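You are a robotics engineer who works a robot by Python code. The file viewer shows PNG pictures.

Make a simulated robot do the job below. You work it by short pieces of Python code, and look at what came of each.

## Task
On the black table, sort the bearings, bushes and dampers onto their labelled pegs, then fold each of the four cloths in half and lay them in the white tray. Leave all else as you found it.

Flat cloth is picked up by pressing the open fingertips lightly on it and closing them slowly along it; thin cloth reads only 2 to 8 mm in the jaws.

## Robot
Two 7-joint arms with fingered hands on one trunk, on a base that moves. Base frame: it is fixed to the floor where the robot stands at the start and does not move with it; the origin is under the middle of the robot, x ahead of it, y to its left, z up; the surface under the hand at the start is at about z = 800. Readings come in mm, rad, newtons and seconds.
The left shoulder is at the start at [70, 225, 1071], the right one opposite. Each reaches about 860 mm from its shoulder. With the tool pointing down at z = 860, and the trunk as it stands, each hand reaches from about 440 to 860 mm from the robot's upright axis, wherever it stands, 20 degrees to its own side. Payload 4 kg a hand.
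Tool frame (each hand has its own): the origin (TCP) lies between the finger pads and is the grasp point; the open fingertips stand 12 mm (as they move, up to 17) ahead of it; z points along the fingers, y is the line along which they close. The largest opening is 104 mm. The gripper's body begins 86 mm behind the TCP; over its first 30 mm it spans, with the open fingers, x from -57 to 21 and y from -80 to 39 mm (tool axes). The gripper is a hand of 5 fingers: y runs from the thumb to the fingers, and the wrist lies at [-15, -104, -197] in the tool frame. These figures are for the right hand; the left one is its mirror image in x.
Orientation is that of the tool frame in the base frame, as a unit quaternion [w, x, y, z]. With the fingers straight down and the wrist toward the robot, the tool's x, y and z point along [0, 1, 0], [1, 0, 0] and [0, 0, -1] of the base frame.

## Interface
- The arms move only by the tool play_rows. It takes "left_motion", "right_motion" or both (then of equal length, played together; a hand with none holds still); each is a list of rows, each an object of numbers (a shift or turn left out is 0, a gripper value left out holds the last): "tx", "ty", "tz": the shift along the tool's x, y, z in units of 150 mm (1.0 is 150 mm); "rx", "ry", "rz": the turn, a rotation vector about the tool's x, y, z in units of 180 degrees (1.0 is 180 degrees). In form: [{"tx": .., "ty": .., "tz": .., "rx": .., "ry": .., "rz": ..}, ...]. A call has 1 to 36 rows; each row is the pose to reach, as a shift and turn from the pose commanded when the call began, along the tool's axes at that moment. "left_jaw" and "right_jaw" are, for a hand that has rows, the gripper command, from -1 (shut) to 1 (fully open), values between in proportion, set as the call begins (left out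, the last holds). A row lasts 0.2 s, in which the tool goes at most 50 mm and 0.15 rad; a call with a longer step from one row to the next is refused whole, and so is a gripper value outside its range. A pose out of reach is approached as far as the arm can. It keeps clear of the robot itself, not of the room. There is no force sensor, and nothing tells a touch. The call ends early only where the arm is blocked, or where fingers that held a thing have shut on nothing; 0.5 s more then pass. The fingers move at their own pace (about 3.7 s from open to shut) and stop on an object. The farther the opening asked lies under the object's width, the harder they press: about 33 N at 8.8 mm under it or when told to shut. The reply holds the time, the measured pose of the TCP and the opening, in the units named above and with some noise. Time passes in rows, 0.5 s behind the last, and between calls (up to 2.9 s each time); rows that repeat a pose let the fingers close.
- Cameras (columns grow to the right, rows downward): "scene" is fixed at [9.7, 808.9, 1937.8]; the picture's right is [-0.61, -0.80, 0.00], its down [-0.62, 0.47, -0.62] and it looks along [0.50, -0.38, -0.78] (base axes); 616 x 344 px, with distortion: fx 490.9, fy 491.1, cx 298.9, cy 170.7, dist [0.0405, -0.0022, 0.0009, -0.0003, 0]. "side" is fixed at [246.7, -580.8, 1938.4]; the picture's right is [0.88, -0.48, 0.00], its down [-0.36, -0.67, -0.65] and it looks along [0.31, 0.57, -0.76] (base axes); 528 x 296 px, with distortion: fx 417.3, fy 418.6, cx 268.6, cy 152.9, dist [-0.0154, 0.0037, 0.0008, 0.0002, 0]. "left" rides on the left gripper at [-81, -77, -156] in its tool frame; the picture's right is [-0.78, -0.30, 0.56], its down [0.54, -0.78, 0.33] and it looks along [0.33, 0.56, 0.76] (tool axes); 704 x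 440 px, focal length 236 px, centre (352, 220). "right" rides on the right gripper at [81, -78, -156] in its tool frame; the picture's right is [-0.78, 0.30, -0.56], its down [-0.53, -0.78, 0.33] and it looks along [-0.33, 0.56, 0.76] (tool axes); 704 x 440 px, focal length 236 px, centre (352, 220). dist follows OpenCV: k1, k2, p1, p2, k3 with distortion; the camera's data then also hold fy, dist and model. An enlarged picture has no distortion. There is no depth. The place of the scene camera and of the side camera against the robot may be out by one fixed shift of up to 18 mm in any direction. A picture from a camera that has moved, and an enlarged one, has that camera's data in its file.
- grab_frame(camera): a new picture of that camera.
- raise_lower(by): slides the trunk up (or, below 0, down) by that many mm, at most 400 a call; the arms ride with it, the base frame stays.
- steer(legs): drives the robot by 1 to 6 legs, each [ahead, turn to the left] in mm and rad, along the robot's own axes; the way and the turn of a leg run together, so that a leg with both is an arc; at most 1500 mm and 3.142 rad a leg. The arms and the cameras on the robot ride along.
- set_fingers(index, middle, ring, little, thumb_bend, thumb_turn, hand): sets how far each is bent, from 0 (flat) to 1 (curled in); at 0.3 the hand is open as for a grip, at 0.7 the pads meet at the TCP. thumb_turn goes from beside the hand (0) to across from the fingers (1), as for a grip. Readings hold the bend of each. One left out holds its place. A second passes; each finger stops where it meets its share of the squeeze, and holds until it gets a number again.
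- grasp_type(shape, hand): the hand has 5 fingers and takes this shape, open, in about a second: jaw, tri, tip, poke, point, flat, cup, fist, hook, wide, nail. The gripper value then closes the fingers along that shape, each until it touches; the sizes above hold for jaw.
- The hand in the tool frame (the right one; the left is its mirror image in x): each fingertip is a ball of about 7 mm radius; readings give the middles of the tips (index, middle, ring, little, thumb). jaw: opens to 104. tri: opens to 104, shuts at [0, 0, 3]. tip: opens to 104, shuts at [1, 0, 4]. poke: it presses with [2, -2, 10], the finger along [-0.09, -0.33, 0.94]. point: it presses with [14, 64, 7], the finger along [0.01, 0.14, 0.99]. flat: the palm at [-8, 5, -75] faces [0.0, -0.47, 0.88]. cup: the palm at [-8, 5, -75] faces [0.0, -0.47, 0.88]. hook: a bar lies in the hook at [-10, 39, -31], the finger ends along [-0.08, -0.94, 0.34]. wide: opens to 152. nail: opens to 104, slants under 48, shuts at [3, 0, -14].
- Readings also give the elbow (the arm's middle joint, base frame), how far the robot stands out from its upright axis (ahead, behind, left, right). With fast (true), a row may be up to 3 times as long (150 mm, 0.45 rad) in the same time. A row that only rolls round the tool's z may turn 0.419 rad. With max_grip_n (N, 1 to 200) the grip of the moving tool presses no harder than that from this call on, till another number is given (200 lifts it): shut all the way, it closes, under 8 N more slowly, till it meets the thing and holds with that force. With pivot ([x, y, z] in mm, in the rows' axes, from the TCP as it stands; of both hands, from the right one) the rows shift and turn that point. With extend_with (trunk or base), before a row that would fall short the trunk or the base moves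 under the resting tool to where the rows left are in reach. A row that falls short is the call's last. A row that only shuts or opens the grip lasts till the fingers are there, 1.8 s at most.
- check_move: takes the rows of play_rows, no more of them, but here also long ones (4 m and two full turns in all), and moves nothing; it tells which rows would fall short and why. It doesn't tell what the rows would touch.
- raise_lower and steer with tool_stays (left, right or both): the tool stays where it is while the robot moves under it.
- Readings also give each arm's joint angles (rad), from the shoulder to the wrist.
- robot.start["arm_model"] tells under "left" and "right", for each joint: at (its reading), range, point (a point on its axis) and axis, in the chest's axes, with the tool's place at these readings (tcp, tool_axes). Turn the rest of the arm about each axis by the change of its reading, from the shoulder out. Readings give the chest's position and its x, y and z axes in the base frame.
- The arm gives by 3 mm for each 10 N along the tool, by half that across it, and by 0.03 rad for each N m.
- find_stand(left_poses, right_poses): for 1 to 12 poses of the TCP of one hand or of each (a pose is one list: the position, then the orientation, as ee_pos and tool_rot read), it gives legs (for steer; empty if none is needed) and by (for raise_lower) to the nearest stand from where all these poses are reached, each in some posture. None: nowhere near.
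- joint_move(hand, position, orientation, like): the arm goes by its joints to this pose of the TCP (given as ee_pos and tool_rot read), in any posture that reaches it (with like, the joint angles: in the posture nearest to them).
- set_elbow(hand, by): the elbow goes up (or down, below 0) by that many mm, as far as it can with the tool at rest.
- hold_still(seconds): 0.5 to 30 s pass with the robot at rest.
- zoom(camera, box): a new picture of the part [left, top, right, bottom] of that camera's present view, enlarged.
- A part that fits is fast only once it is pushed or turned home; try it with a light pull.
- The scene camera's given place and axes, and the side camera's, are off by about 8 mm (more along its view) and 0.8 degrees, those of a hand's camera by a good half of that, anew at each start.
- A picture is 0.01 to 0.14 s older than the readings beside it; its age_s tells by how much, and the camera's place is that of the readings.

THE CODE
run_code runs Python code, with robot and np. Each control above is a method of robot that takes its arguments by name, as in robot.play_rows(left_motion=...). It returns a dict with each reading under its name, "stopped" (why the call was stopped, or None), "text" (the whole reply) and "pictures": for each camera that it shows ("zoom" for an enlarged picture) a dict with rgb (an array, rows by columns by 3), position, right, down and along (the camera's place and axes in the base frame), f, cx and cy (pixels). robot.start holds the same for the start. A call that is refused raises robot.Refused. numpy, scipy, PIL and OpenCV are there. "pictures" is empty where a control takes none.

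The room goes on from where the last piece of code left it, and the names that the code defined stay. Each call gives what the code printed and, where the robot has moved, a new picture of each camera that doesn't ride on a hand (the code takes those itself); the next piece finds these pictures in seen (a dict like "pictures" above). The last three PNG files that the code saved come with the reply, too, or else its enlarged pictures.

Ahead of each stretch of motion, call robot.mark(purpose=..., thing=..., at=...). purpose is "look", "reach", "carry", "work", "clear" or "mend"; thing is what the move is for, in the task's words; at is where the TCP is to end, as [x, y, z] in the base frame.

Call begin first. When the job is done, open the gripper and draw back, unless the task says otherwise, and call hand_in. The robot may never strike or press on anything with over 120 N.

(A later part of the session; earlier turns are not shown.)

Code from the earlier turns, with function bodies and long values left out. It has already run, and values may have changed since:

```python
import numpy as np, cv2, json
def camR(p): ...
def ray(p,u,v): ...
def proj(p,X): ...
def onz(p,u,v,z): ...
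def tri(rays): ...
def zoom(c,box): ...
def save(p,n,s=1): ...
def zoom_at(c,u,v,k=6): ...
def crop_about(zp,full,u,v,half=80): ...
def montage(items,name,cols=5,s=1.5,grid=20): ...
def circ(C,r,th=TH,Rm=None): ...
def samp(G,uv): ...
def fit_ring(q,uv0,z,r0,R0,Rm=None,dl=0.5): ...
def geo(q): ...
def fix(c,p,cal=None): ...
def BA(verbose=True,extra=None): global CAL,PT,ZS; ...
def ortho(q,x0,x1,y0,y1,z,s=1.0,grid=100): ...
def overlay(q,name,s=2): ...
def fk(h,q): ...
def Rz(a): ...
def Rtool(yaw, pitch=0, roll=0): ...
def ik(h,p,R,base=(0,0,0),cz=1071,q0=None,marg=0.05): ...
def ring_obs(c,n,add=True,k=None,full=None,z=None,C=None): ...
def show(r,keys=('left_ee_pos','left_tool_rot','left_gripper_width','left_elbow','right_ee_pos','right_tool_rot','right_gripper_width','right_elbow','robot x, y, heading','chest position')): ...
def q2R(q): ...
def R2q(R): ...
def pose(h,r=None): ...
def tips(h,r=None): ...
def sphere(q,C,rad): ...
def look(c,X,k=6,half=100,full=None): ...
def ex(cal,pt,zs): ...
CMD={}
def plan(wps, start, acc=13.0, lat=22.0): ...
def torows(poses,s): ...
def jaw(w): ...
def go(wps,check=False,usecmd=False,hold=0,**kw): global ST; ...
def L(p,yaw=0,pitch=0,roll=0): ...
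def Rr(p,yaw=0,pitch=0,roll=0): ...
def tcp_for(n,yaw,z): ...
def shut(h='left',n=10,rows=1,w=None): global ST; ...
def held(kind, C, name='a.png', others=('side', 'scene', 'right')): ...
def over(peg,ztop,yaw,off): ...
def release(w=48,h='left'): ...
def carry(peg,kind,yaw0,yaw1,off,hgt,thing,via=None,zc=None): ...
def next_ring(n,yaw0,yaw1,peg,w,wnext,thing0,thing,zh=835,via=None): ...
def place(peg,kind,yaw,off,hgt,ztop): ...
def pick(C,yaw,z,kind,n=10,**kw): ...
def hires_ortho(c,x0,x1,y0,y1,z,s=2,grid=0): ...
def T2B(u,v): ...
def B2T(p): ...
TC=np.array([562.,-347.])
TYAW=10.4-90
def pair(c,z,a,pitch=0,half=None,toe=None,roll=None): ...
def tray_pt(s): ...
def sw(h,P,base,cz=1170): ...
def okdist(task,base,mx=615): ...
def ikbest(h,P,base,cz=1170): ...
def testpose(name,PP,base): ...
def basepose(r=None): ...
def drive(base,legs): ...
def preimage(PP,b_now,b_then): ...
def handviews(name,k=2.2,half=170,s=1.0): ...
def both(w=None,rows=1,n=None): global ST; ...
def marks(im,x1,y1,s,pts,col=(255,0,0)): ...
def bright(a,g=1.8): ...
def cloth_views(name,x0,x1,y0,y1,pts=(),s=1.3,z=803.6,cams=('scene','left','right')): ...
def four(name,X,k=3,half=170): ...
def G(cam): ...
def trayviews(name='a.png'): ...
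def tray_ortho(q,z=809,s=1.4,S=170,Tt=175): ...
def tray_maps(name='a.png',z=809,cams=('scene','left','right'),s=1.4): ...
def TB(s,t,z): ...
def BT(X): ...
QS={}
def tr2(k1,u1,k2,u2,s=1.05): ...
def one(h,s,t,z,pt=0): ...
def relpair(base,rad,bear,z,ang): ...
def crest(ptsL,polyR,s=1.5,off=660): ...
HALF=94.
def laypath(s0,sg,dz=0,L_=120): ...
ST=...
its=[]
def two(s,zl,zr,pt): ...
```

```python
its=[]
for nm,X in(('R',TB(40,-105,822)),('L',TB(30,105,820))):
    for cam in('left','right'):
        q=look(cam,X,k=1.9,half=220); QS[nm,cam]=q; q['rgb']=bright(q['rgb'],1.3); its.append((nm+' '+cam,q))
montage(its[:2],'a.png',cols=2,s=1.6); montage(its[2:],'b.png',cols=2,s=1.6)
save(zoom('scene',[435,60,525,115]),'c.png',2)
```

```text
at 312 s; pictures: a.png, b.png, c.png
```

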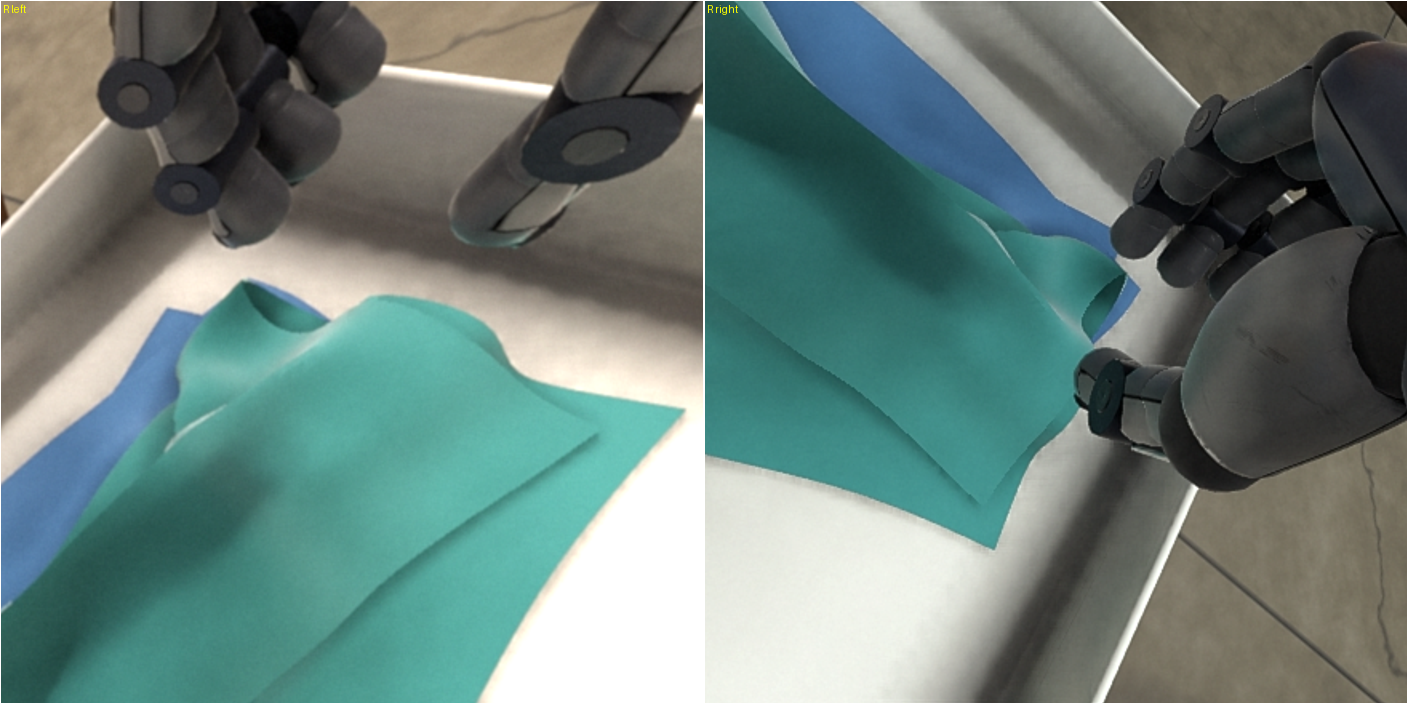

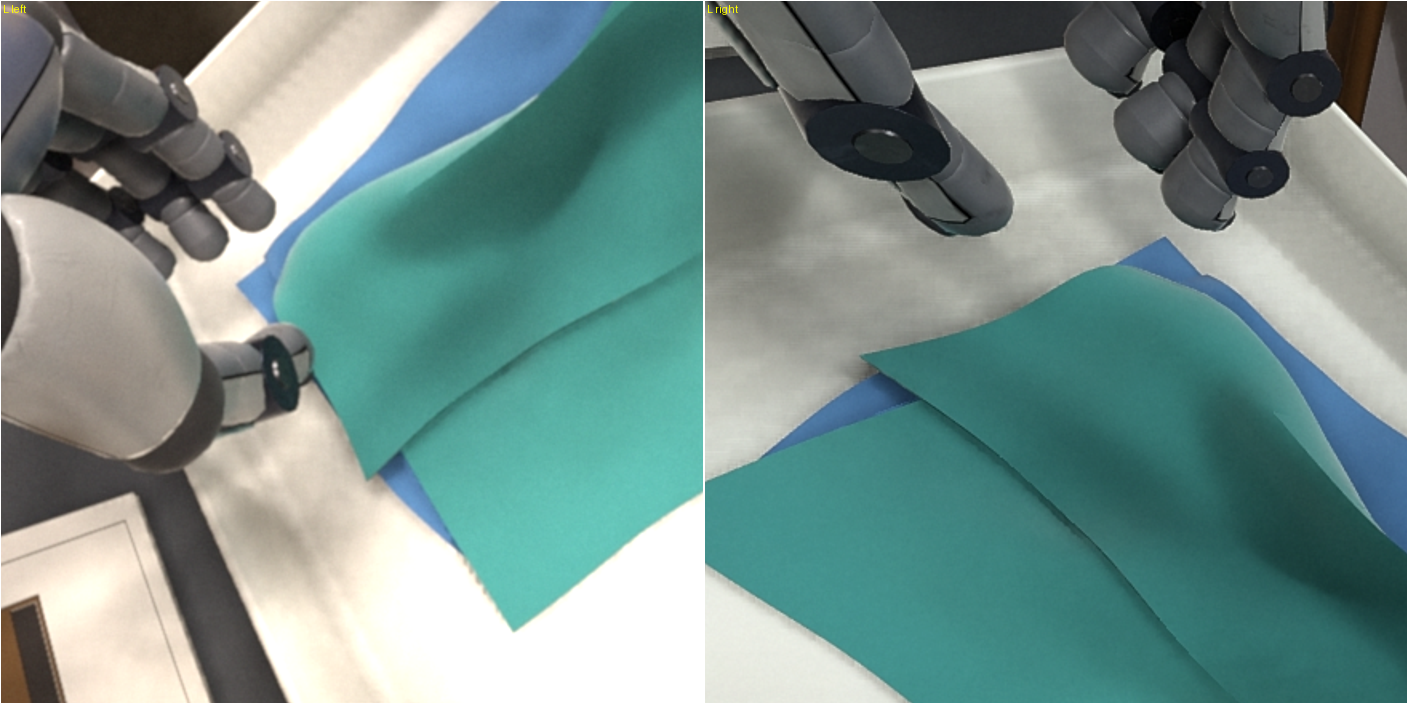

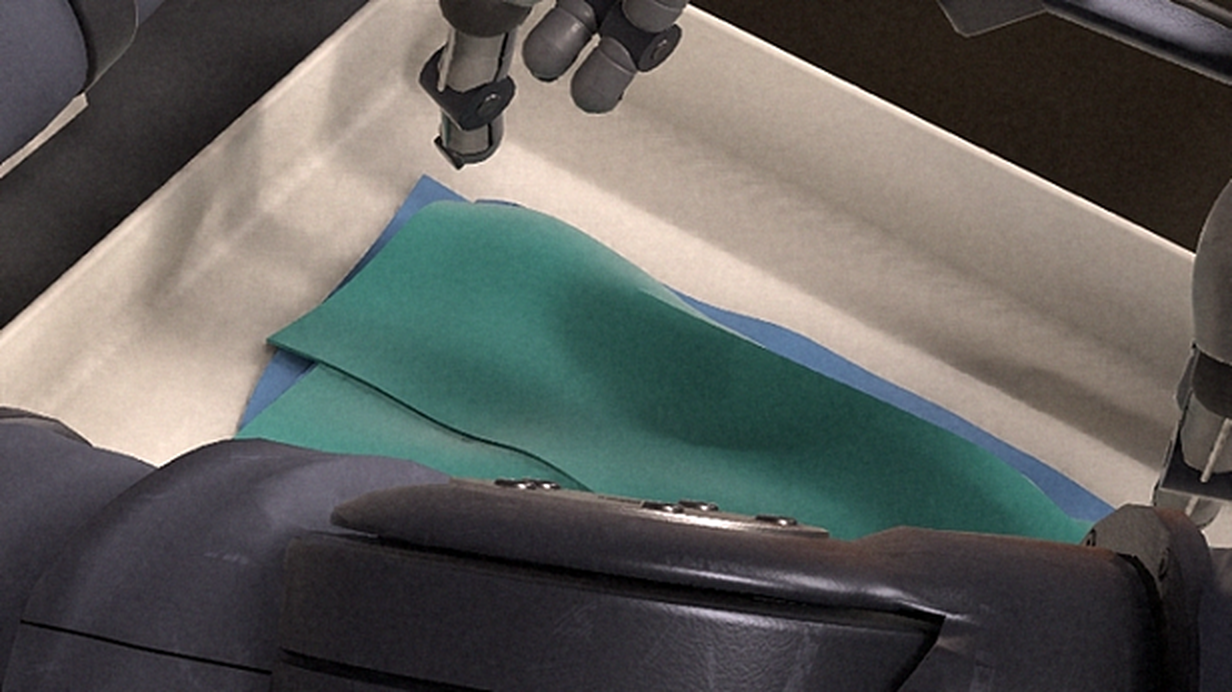

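```python
tray_maps('a.png',z=813,s=1.5)
q=look('scene',np.r_[TC,820],k=4,half=172); save(q,'b.png',2.5)
save(np.vstack([robot.grab_frame(camera='left')['pictures']['left']['rgb'],robot.grab_frame(camera='right')['pictures']['right']['rgb']]),'c.png',1.4)
show(ST)
```

```text
t 311.9 stopped None {'left_ee_pos': [661.6, -363.6, 890.8], 'left_tool_rot': [0.001, 1.0, -0.012, -0.003], 'left_gripper_width': 25.4, 'left_elbow': [635.0, 35.0, 998.0], 'right_ee_pos': [475.8, -397.3, 890.8], 'right_tool_rot': [0.001, 0.981, 0.194, 0.0], 'right_gripper_width': 26.4, 'right_elbow': [190.0, -495.1, 1174.0], 'robot x, y, heading': [141.1, -9.2, -0.849], 'chest position': [141.3, -10.7, 1167.8]}
at 312 s; pictures: a.png, b.png, c.png
```

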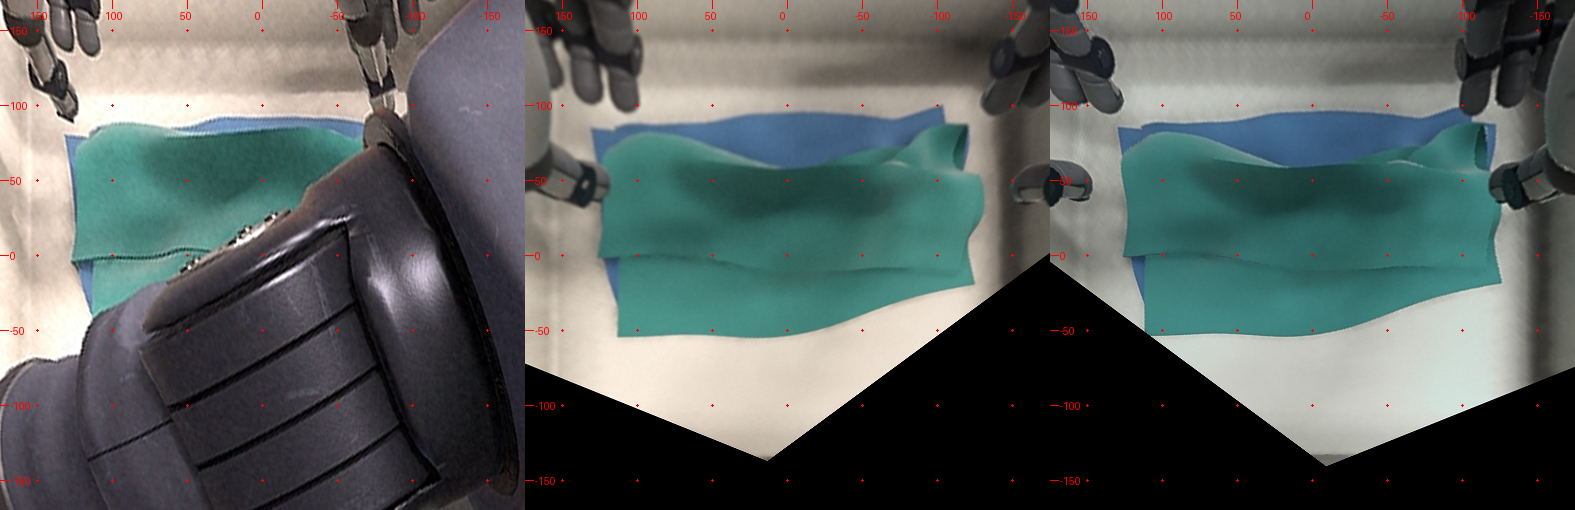

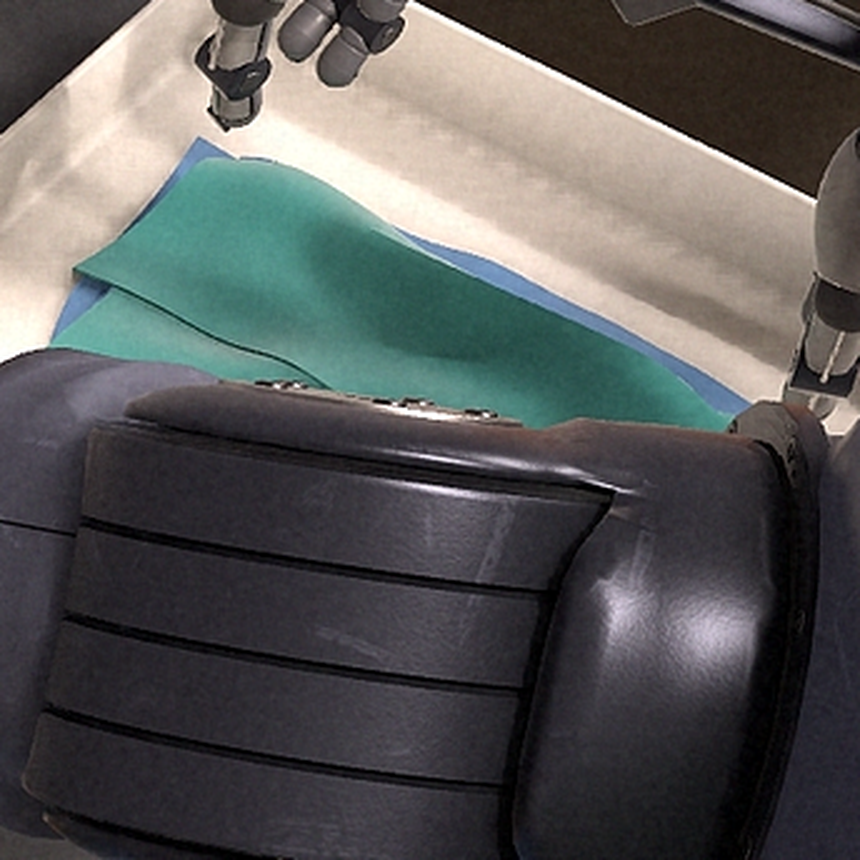

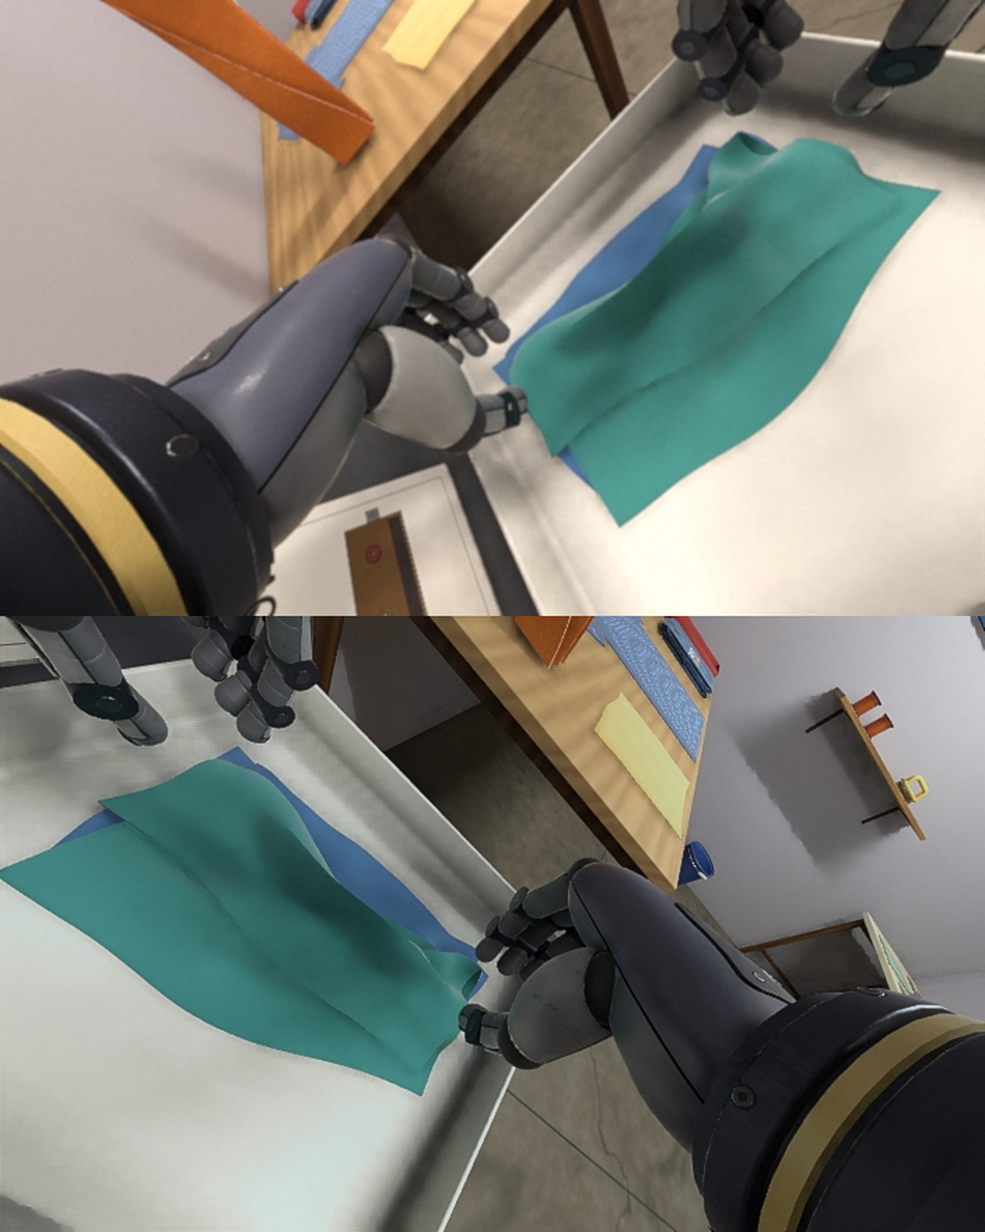

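```python
p,R=pose('left'); tp=np.array(ST['left_fingertips']); print(tp)
loc=(tp-p)@R if np.abs(tp).max()>300 else tp
print(loc.round(1))
for z in(822,820):
    P_,R_=one('left',-2,75,z,-10)['left']; print(z,np.array([BT(P_+R_@l) for l in loc]).round(1))
r=go([(one('left',0,75,845,-10),16,10),(one('left',-2,75,823,-10),8,0),(one('left',-52,70,820,-10),8,0)],check=True)
```

```text
[[ -6.   19.2   4. ]
 [ 11.3  19.9   4.5]
 [ 27.8  19.8  -0.4]
 [ 42.7  22.9 -12.6]
 [ -0.1 -20.9   2.6]]
[[ -6.   19.2   4. ]
 [ 11.3  19.9   4.5]
 [ 27.8  19.8  -0.4]
 [ 42.7  22.9 -12.6]
 [ -0.1 -20.9   2.6]]
822 [[ 14.6  65.1 815. ]
 [ 18.7  81.9 813.8]
 [ 22.8  98.1 818. ]
 [ 31.  112.  829. ]
 [-22.6  79.2 823. ]]
820 [[ 14.6  65.1 813. ]
 [ 18.7  81.9 811.8]
 [ 22.8  98.1 816. ]
 [ 31.  112.  827. ]
 [-22.6  79.2 821. ]]
14 rows: every row is in reach
left fingertips at the last pose, as now bent (base frame): [[615.0, -302.0, 812.0], [632.0, -303.0, 811.0], [649.0, -304.0, 815.0], [664.0, -309.0, 826.0], [622.0, -262.0, 820.0]]
at 312 s; pictures: scene, side
```

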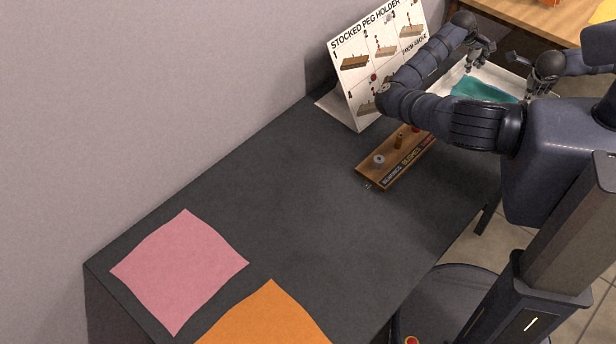

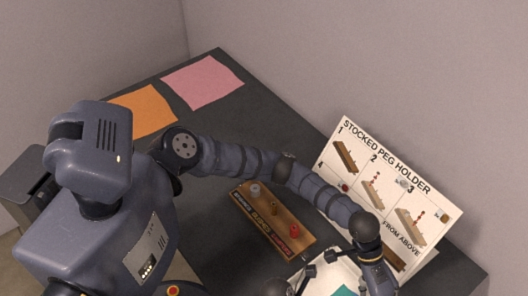

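```python
robot.mark(purpose='mend',thing='green cloth',at=TB(-24,73,822).round().tolist())
r=go([(one('left',0,75,845,-10),16,10),(one('left',-2,75,822.5,-10),8,2),(one('left',-24,73,822,-10),6,0)],usecmd=True)
tray_maps('a.png',z=812,s=1.5,cams=('left','right'))
save(robot.grab_frame(camera='right')['pictures']['right'],'c.png',1.4)
```

```text
left 11 rows t 314.7 at [ 629.7 -310.9  822.2] err [ 0.2 -0.7  0.2] rot [-0.4  -0.12  0.22] w 27.9 elbow [626.0, 64.0, 979.0]
at 315 s; pictures: scene, side, a.png, c.png
```

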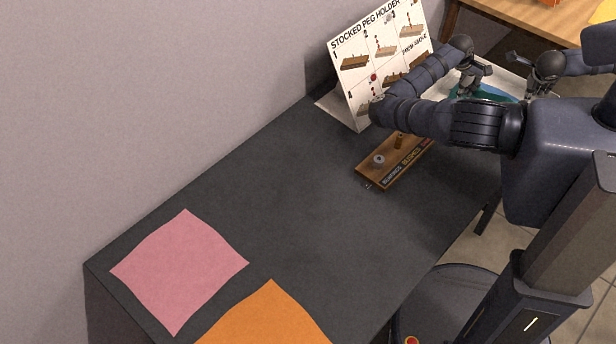

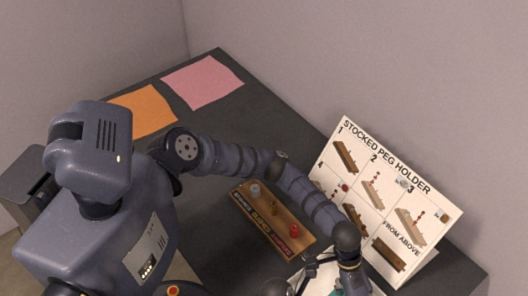

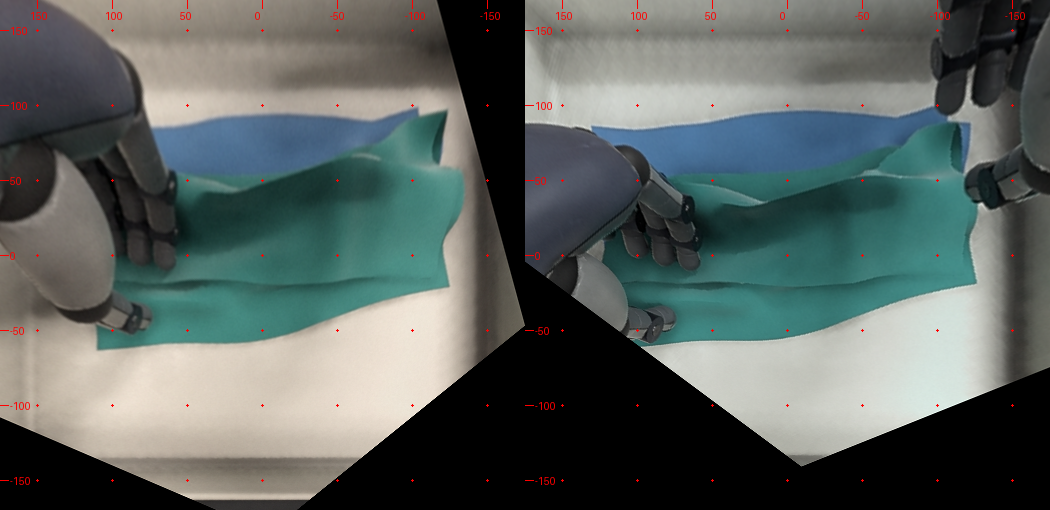

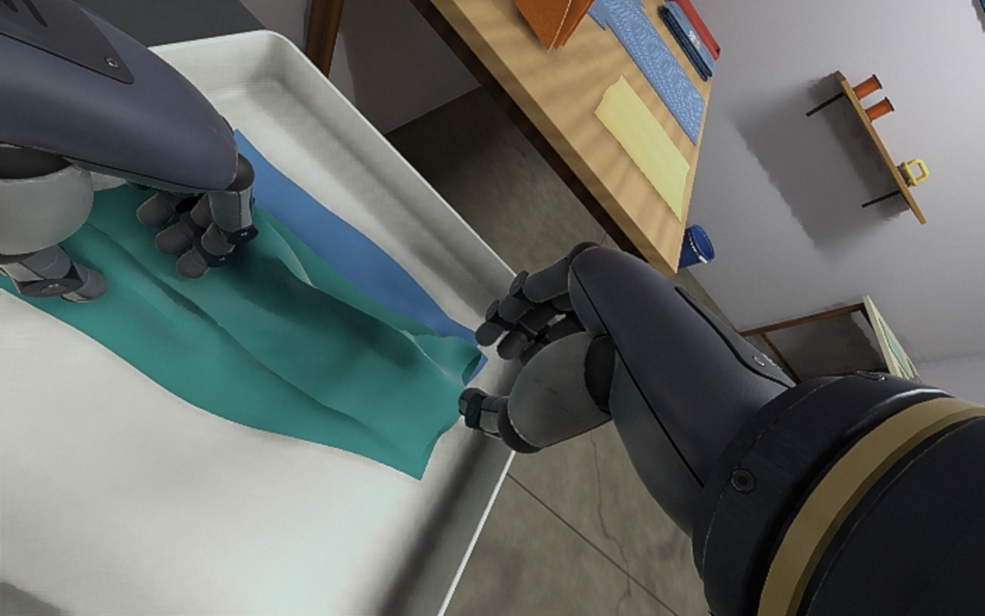

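```python
robot.mark(purpose='mend',thing='green cloth',at=TB(-58,71,821).round().tolist())
r=go([(one('left',-58,71,820.8,-10),6,0)],usecmd=True)
tray_maps('a.png',z=812,s=1.5,cams=('left','right'))
save(np.vstack([robot.grab_frame(camera='left')['pictures']['left']['rgb'],robot.grab_frame(camera='right')['pictures']['right']['rgb']]),'c.png',1.4)
```

```text
left 6 rows t 316.3 at [ 621.1 -277.5  821.4] err [-0.3 -0.4  0.6] rot [-0.28  0.21  0.36] w 27.3 elbow [628.0, 98.0, 980.0]
at 316 s; pictures: scene, side, a.png, c.png
```

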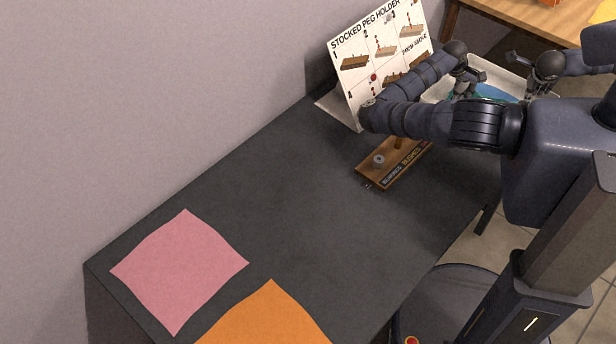

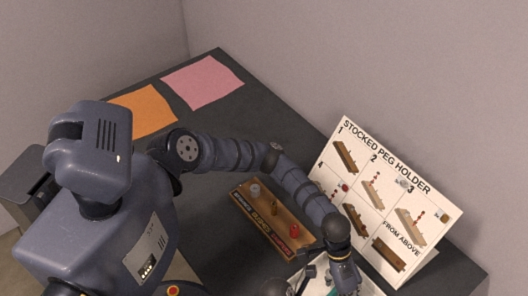

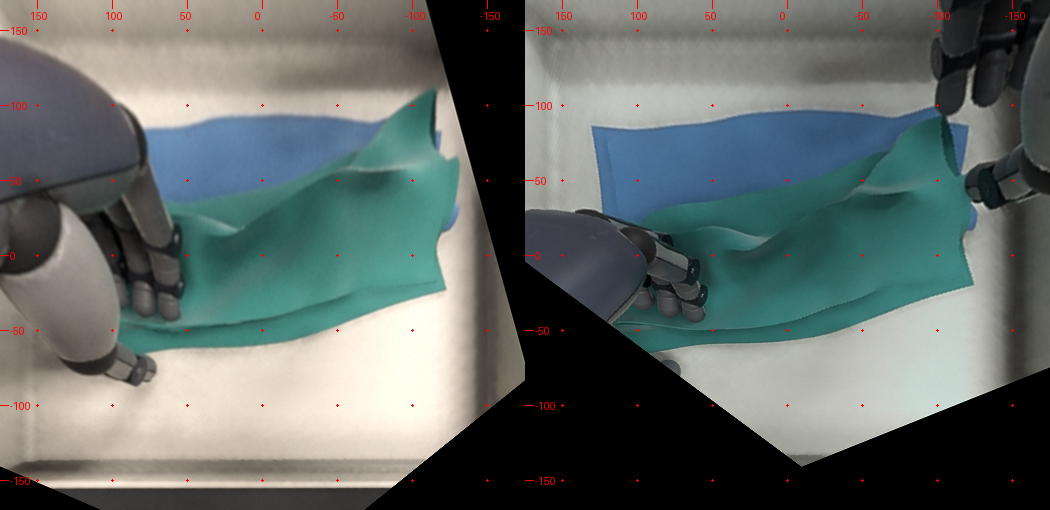

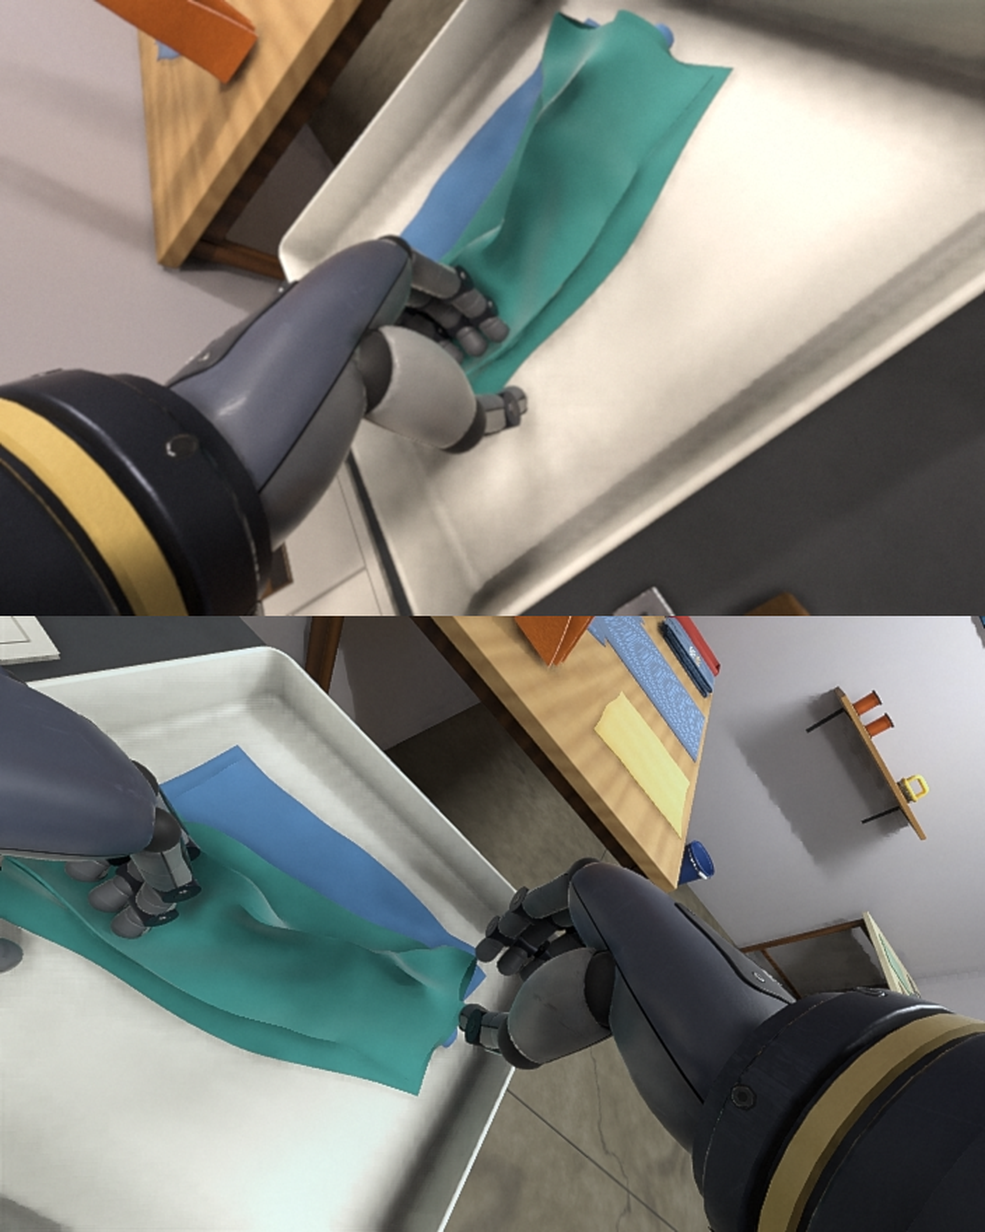

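```python
save(look('right',TB(15,0,818),k=3.5,half=215),'a.png',2.2)
save(look('left',TB(25,-50,818),k=3.5,half=215),'b.png',2.2)
four('c.png',TB(15,0,818),k=5,half=145)
```

```text
at 316 s; pictures: a.png, b.png, c.png
```

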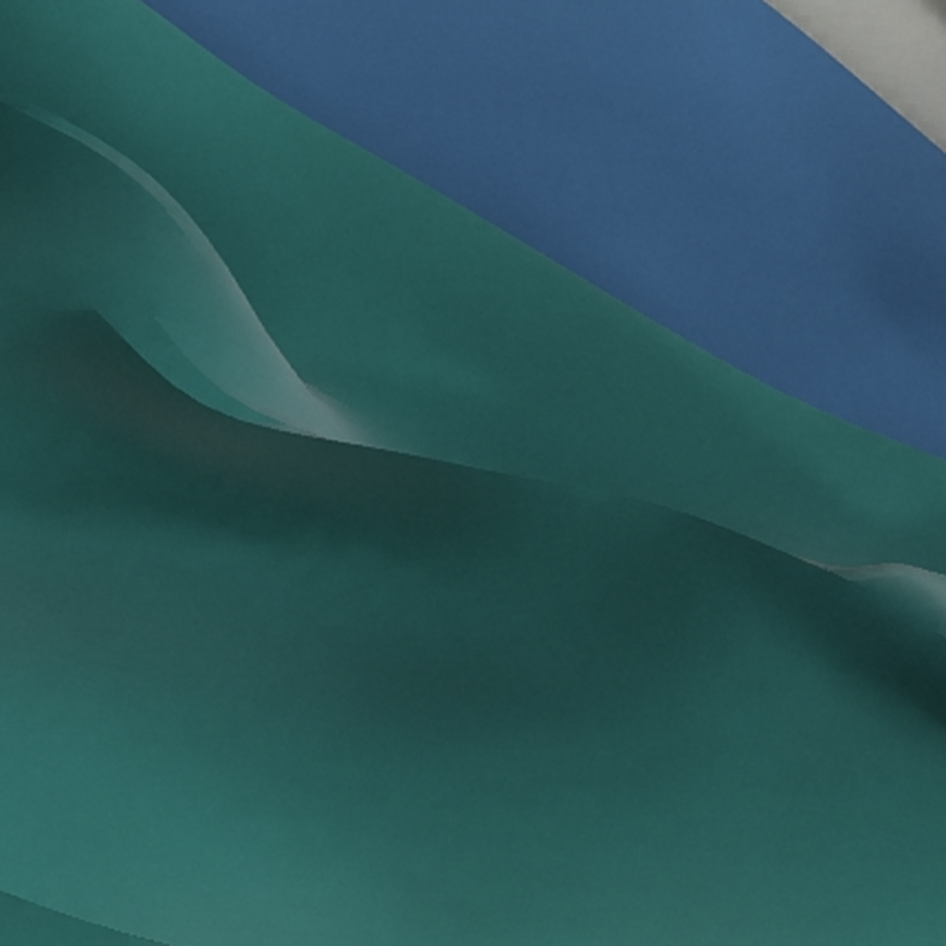

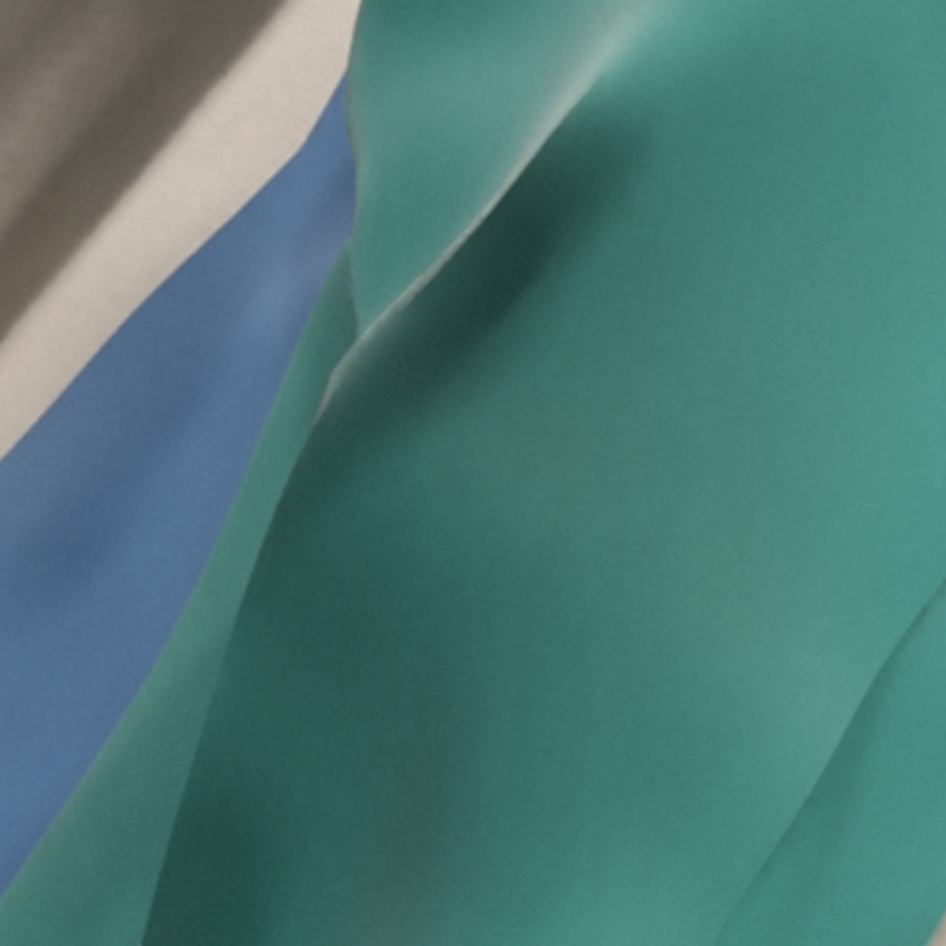

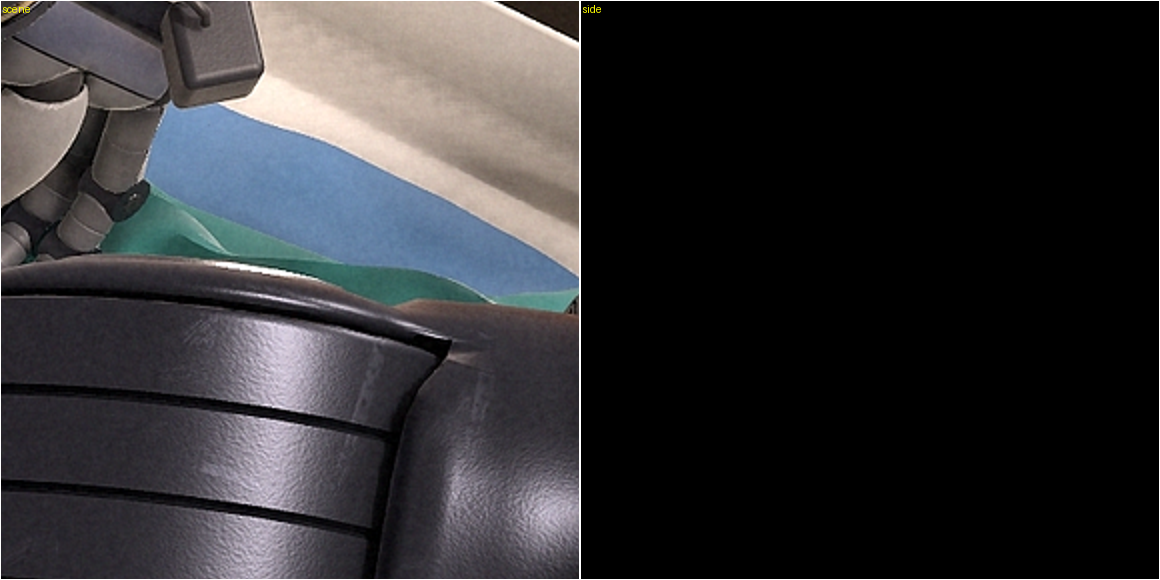

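```python
def pinpose(h,w,s,t,zt,zf):
    sg=1 if h=='left' else -1
    th=np.array([0,-(w/2+8),2.4]); fi=np.array([sg*11,w/2+7,4.4])
    pts=np.linspace(-25,30,221); best=None
    for pt in pts:
        R=pair(TC,0,TYAW,pt)[h][1]; e=abs((R@(fi-th))[2]-(zf-zt))
        if best is None or e<best[0]: best=(e,pt,R)
    R=best[2]; return {h:(TB(s,t,zt)-R@th,R)},best[1]
for w in(20,40,60,80,104):
    PP,pt=pinpose('left',w,-52,72,811.5,817.5); print(w,pt,BT(PP['left'][0]).round(1))
robot.mark(purpose='mend',thing='green cloth',at=TB(-73,70,821).round().tolist())
r=go([(one('left',-74,70,820.6,-10),6,0)],usecmd=True)
tray_maps('a.png',z=811,s=1.5,cams=('left','right'))
for w in(20,104): r=go([(pinpose('left',w,-52,72,811.5,817.5)[0],10,0)],check=True)
```

```text
20 12.5 [-35.3  68.3 817.7]
40 8.25 [-25.2  66.2 817.8]
60 6.0 [-15.3  64.1 817.8]
80 4.75 [ -5.4  62.  817.8]
104 3.75 [  6.4  59.5 817.7]
left 3 rows t 317.5 at [ 617.8 -262.1  821.4] err [ 0.3 -0.5  0.8] rot [-0.28  0.21  0.36] w 26.4 elbow [628.0, 114.0, 982.0]
13 rows: every row is in reach
left fingertips at the last pose, as now bent (base frame): [[616.0, -320.0, 817.0], [633.0, -321.0, 818.0], [650.0, -320.0, 822.0], [664.0, -321.0, 835.0], [623.0, -280.0, 809.0]]
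9 rows: every row is in reach
left fingertips at the last pose, as now bent (base frame): [[615.0, -363.0, 814.0], [632.0, -363.0, 814.0], [648.0, -363.0, 818.0], [663.0, -366.0, 831.0], [622.0, -322.0, 812.0]]
at 317 s; pictures: scene, side, a.png
```

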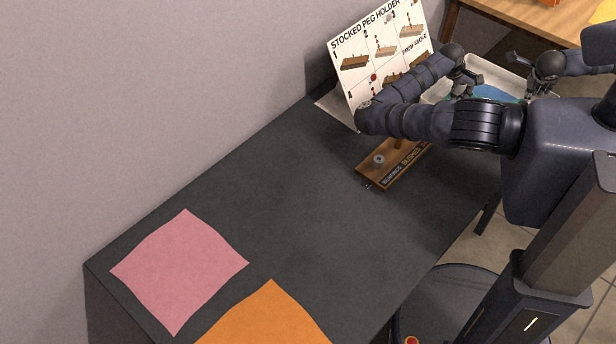

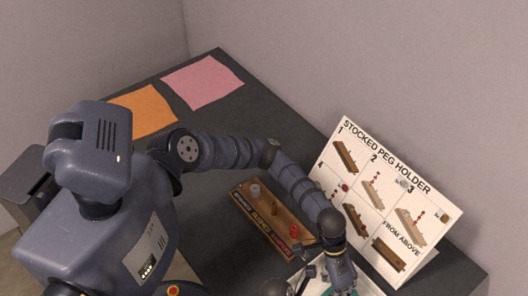

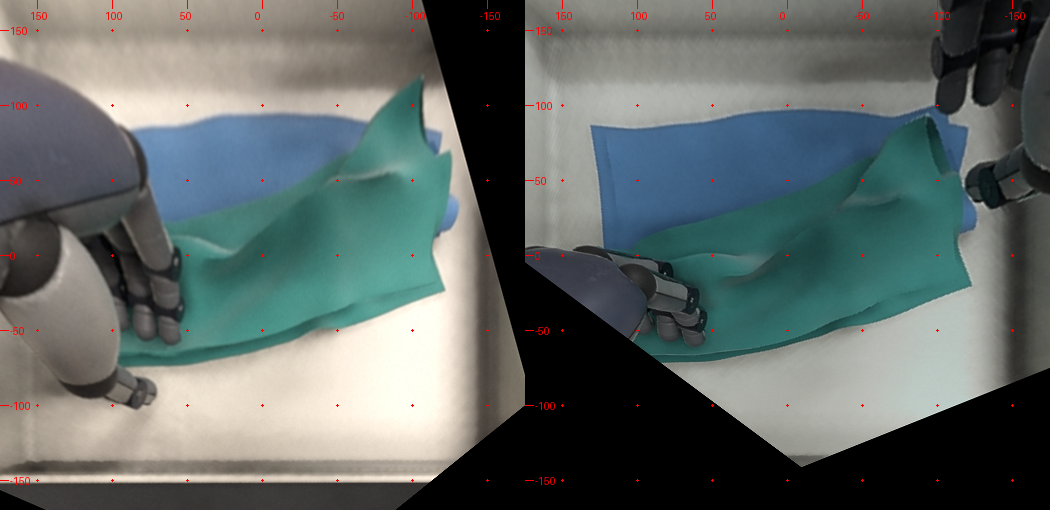

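```python
robot.mark(purpose='mend',thing='green cloth',at=pinpose('left',60,-58,72,811.5,817.5)[0]['left'][0].round().tolist())
A=pinpose('left',20,-58,72,811.5,818.5)[0]; up={'left':(A['left'][0]+[0,0,14],A['left'][1])}
r=go([(one('left',-72,70,833,-7),8,4),(up,12,4),(A,6,0)],usecmd=True,left_jaw=jaw(20))
print(np.array([BT(pose('left')[0]+pose('left')[1]@l) for l in np.array(ST['left_fingertips'])]).round(1))
def brush(h,w0,w1,s,t,zt,zf):
    global ST
    n=int(round((w1-w0)/5.6)); tr=[pinpose(h,w0+(w1-w0)*(i+1)/n,s,t,zt,zf)[0][h] for i in range(n)]
    ST=robot.play_rows(**{h+'_motion':torows(tr,CMD[h]),h+'_jaw':jaw(w1)}); CMD[h]=tr[-1]
    p,R=pose(h); print(ST['time_s'],ST['stopped'],'w',ST[h+'_gripper_width'],'err',(p-CMD[h][0]).round(1)); print(np.array([BT(p+R@l) for l in np.array(ST[h+'_fingertips'])]).round(1))
brush('left',20,60,-58,72,811.5,818.5)
tray_maps('a.png',z=811,s=1.5,cams=('left','right'))
save(np.vstack([robot.grab_frame(camera='left')['pictures']['left']['rgb'],robot.grab_frame(camera='right')['pictures']['right']['rgb']]),'c.png',1.4)
```

```text
left 14 rows t 320.7 at [ 621.3 -294.2  822. ] err [-0.3 -0.4  3.8] rot [-0.61  0.03  0.08] w 19.2 elbow [604.0, 164.0, 964.0]
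[[-25.9  58.7 823.2]
 [-22.7  75.  823.4]
 [-19.6  91.8 827.9]
 [-17.3 106.  840.6]
 [-55.4  71.4 814.3]]
322.6 None w 29.8 err [-0.3 -1.   0.6]
[[ -3.8  53.5 818.5]
 [  1.5  69.1 817.7]
 [  1.7  86.3 821.6]
 [  5.8 101.7 834.1]
 [-38.4  68.  814.4]]
at 323 s; pictures: scene, side, a.png, c.png
```

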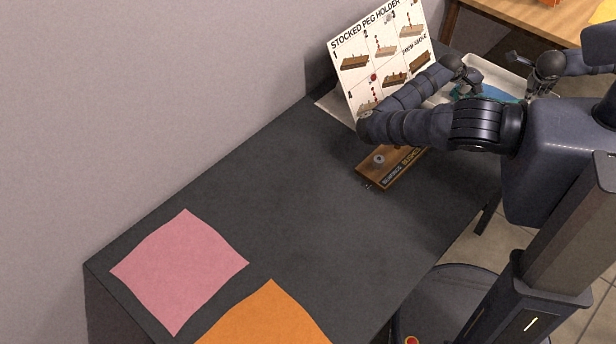

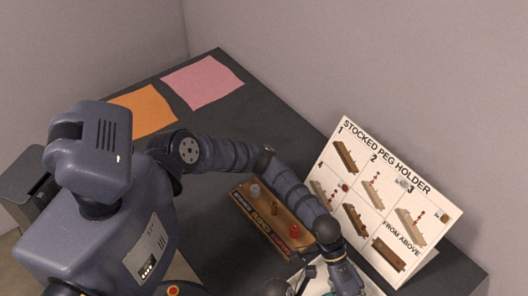

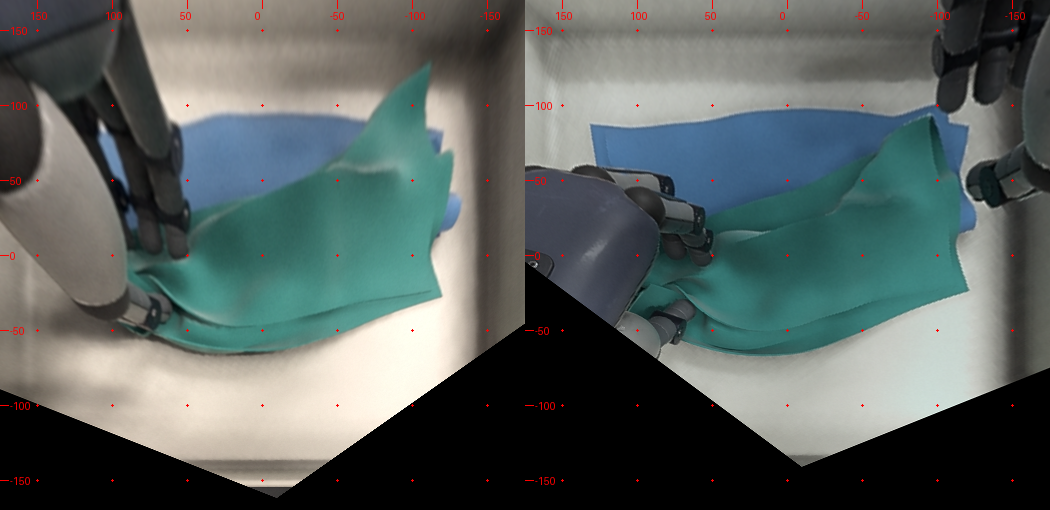

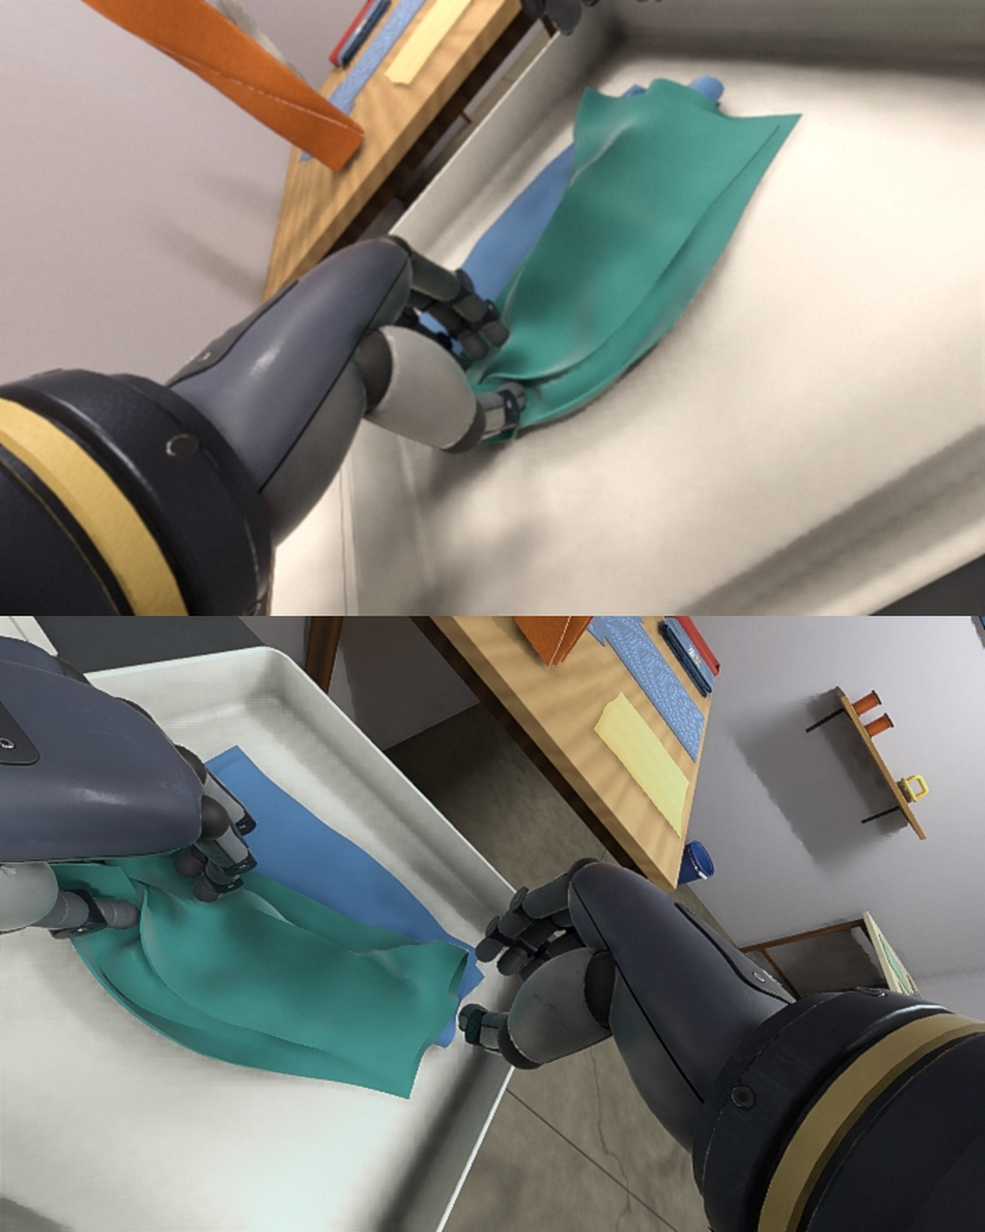

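```python
save(look('right',TB(-20,70,818),k=3.2,half=215),'a.png',2.2)
save(look('left',TB(-20,60,818),k=3.2,half=215),'b.png',2.2)
save(look('right',TB(20,-100,818),k=2.5,half=215),'c.png',2.2)
r=robot.check_move(left_motion=[{}]); print(r['text'])
```

```text
every row is in reach
left fingertips at the last pose, as now bent (base frame): [[615.0, -332.0, 816.0], [632.0, -334.0, 817.0], [648.0, -330.0, 820.0], [664.0, -330.0, 833.0], [622.0, -295.0, 814.0]]
at 323 s; pictures: scene, side, a.png, b.png, c.png
```

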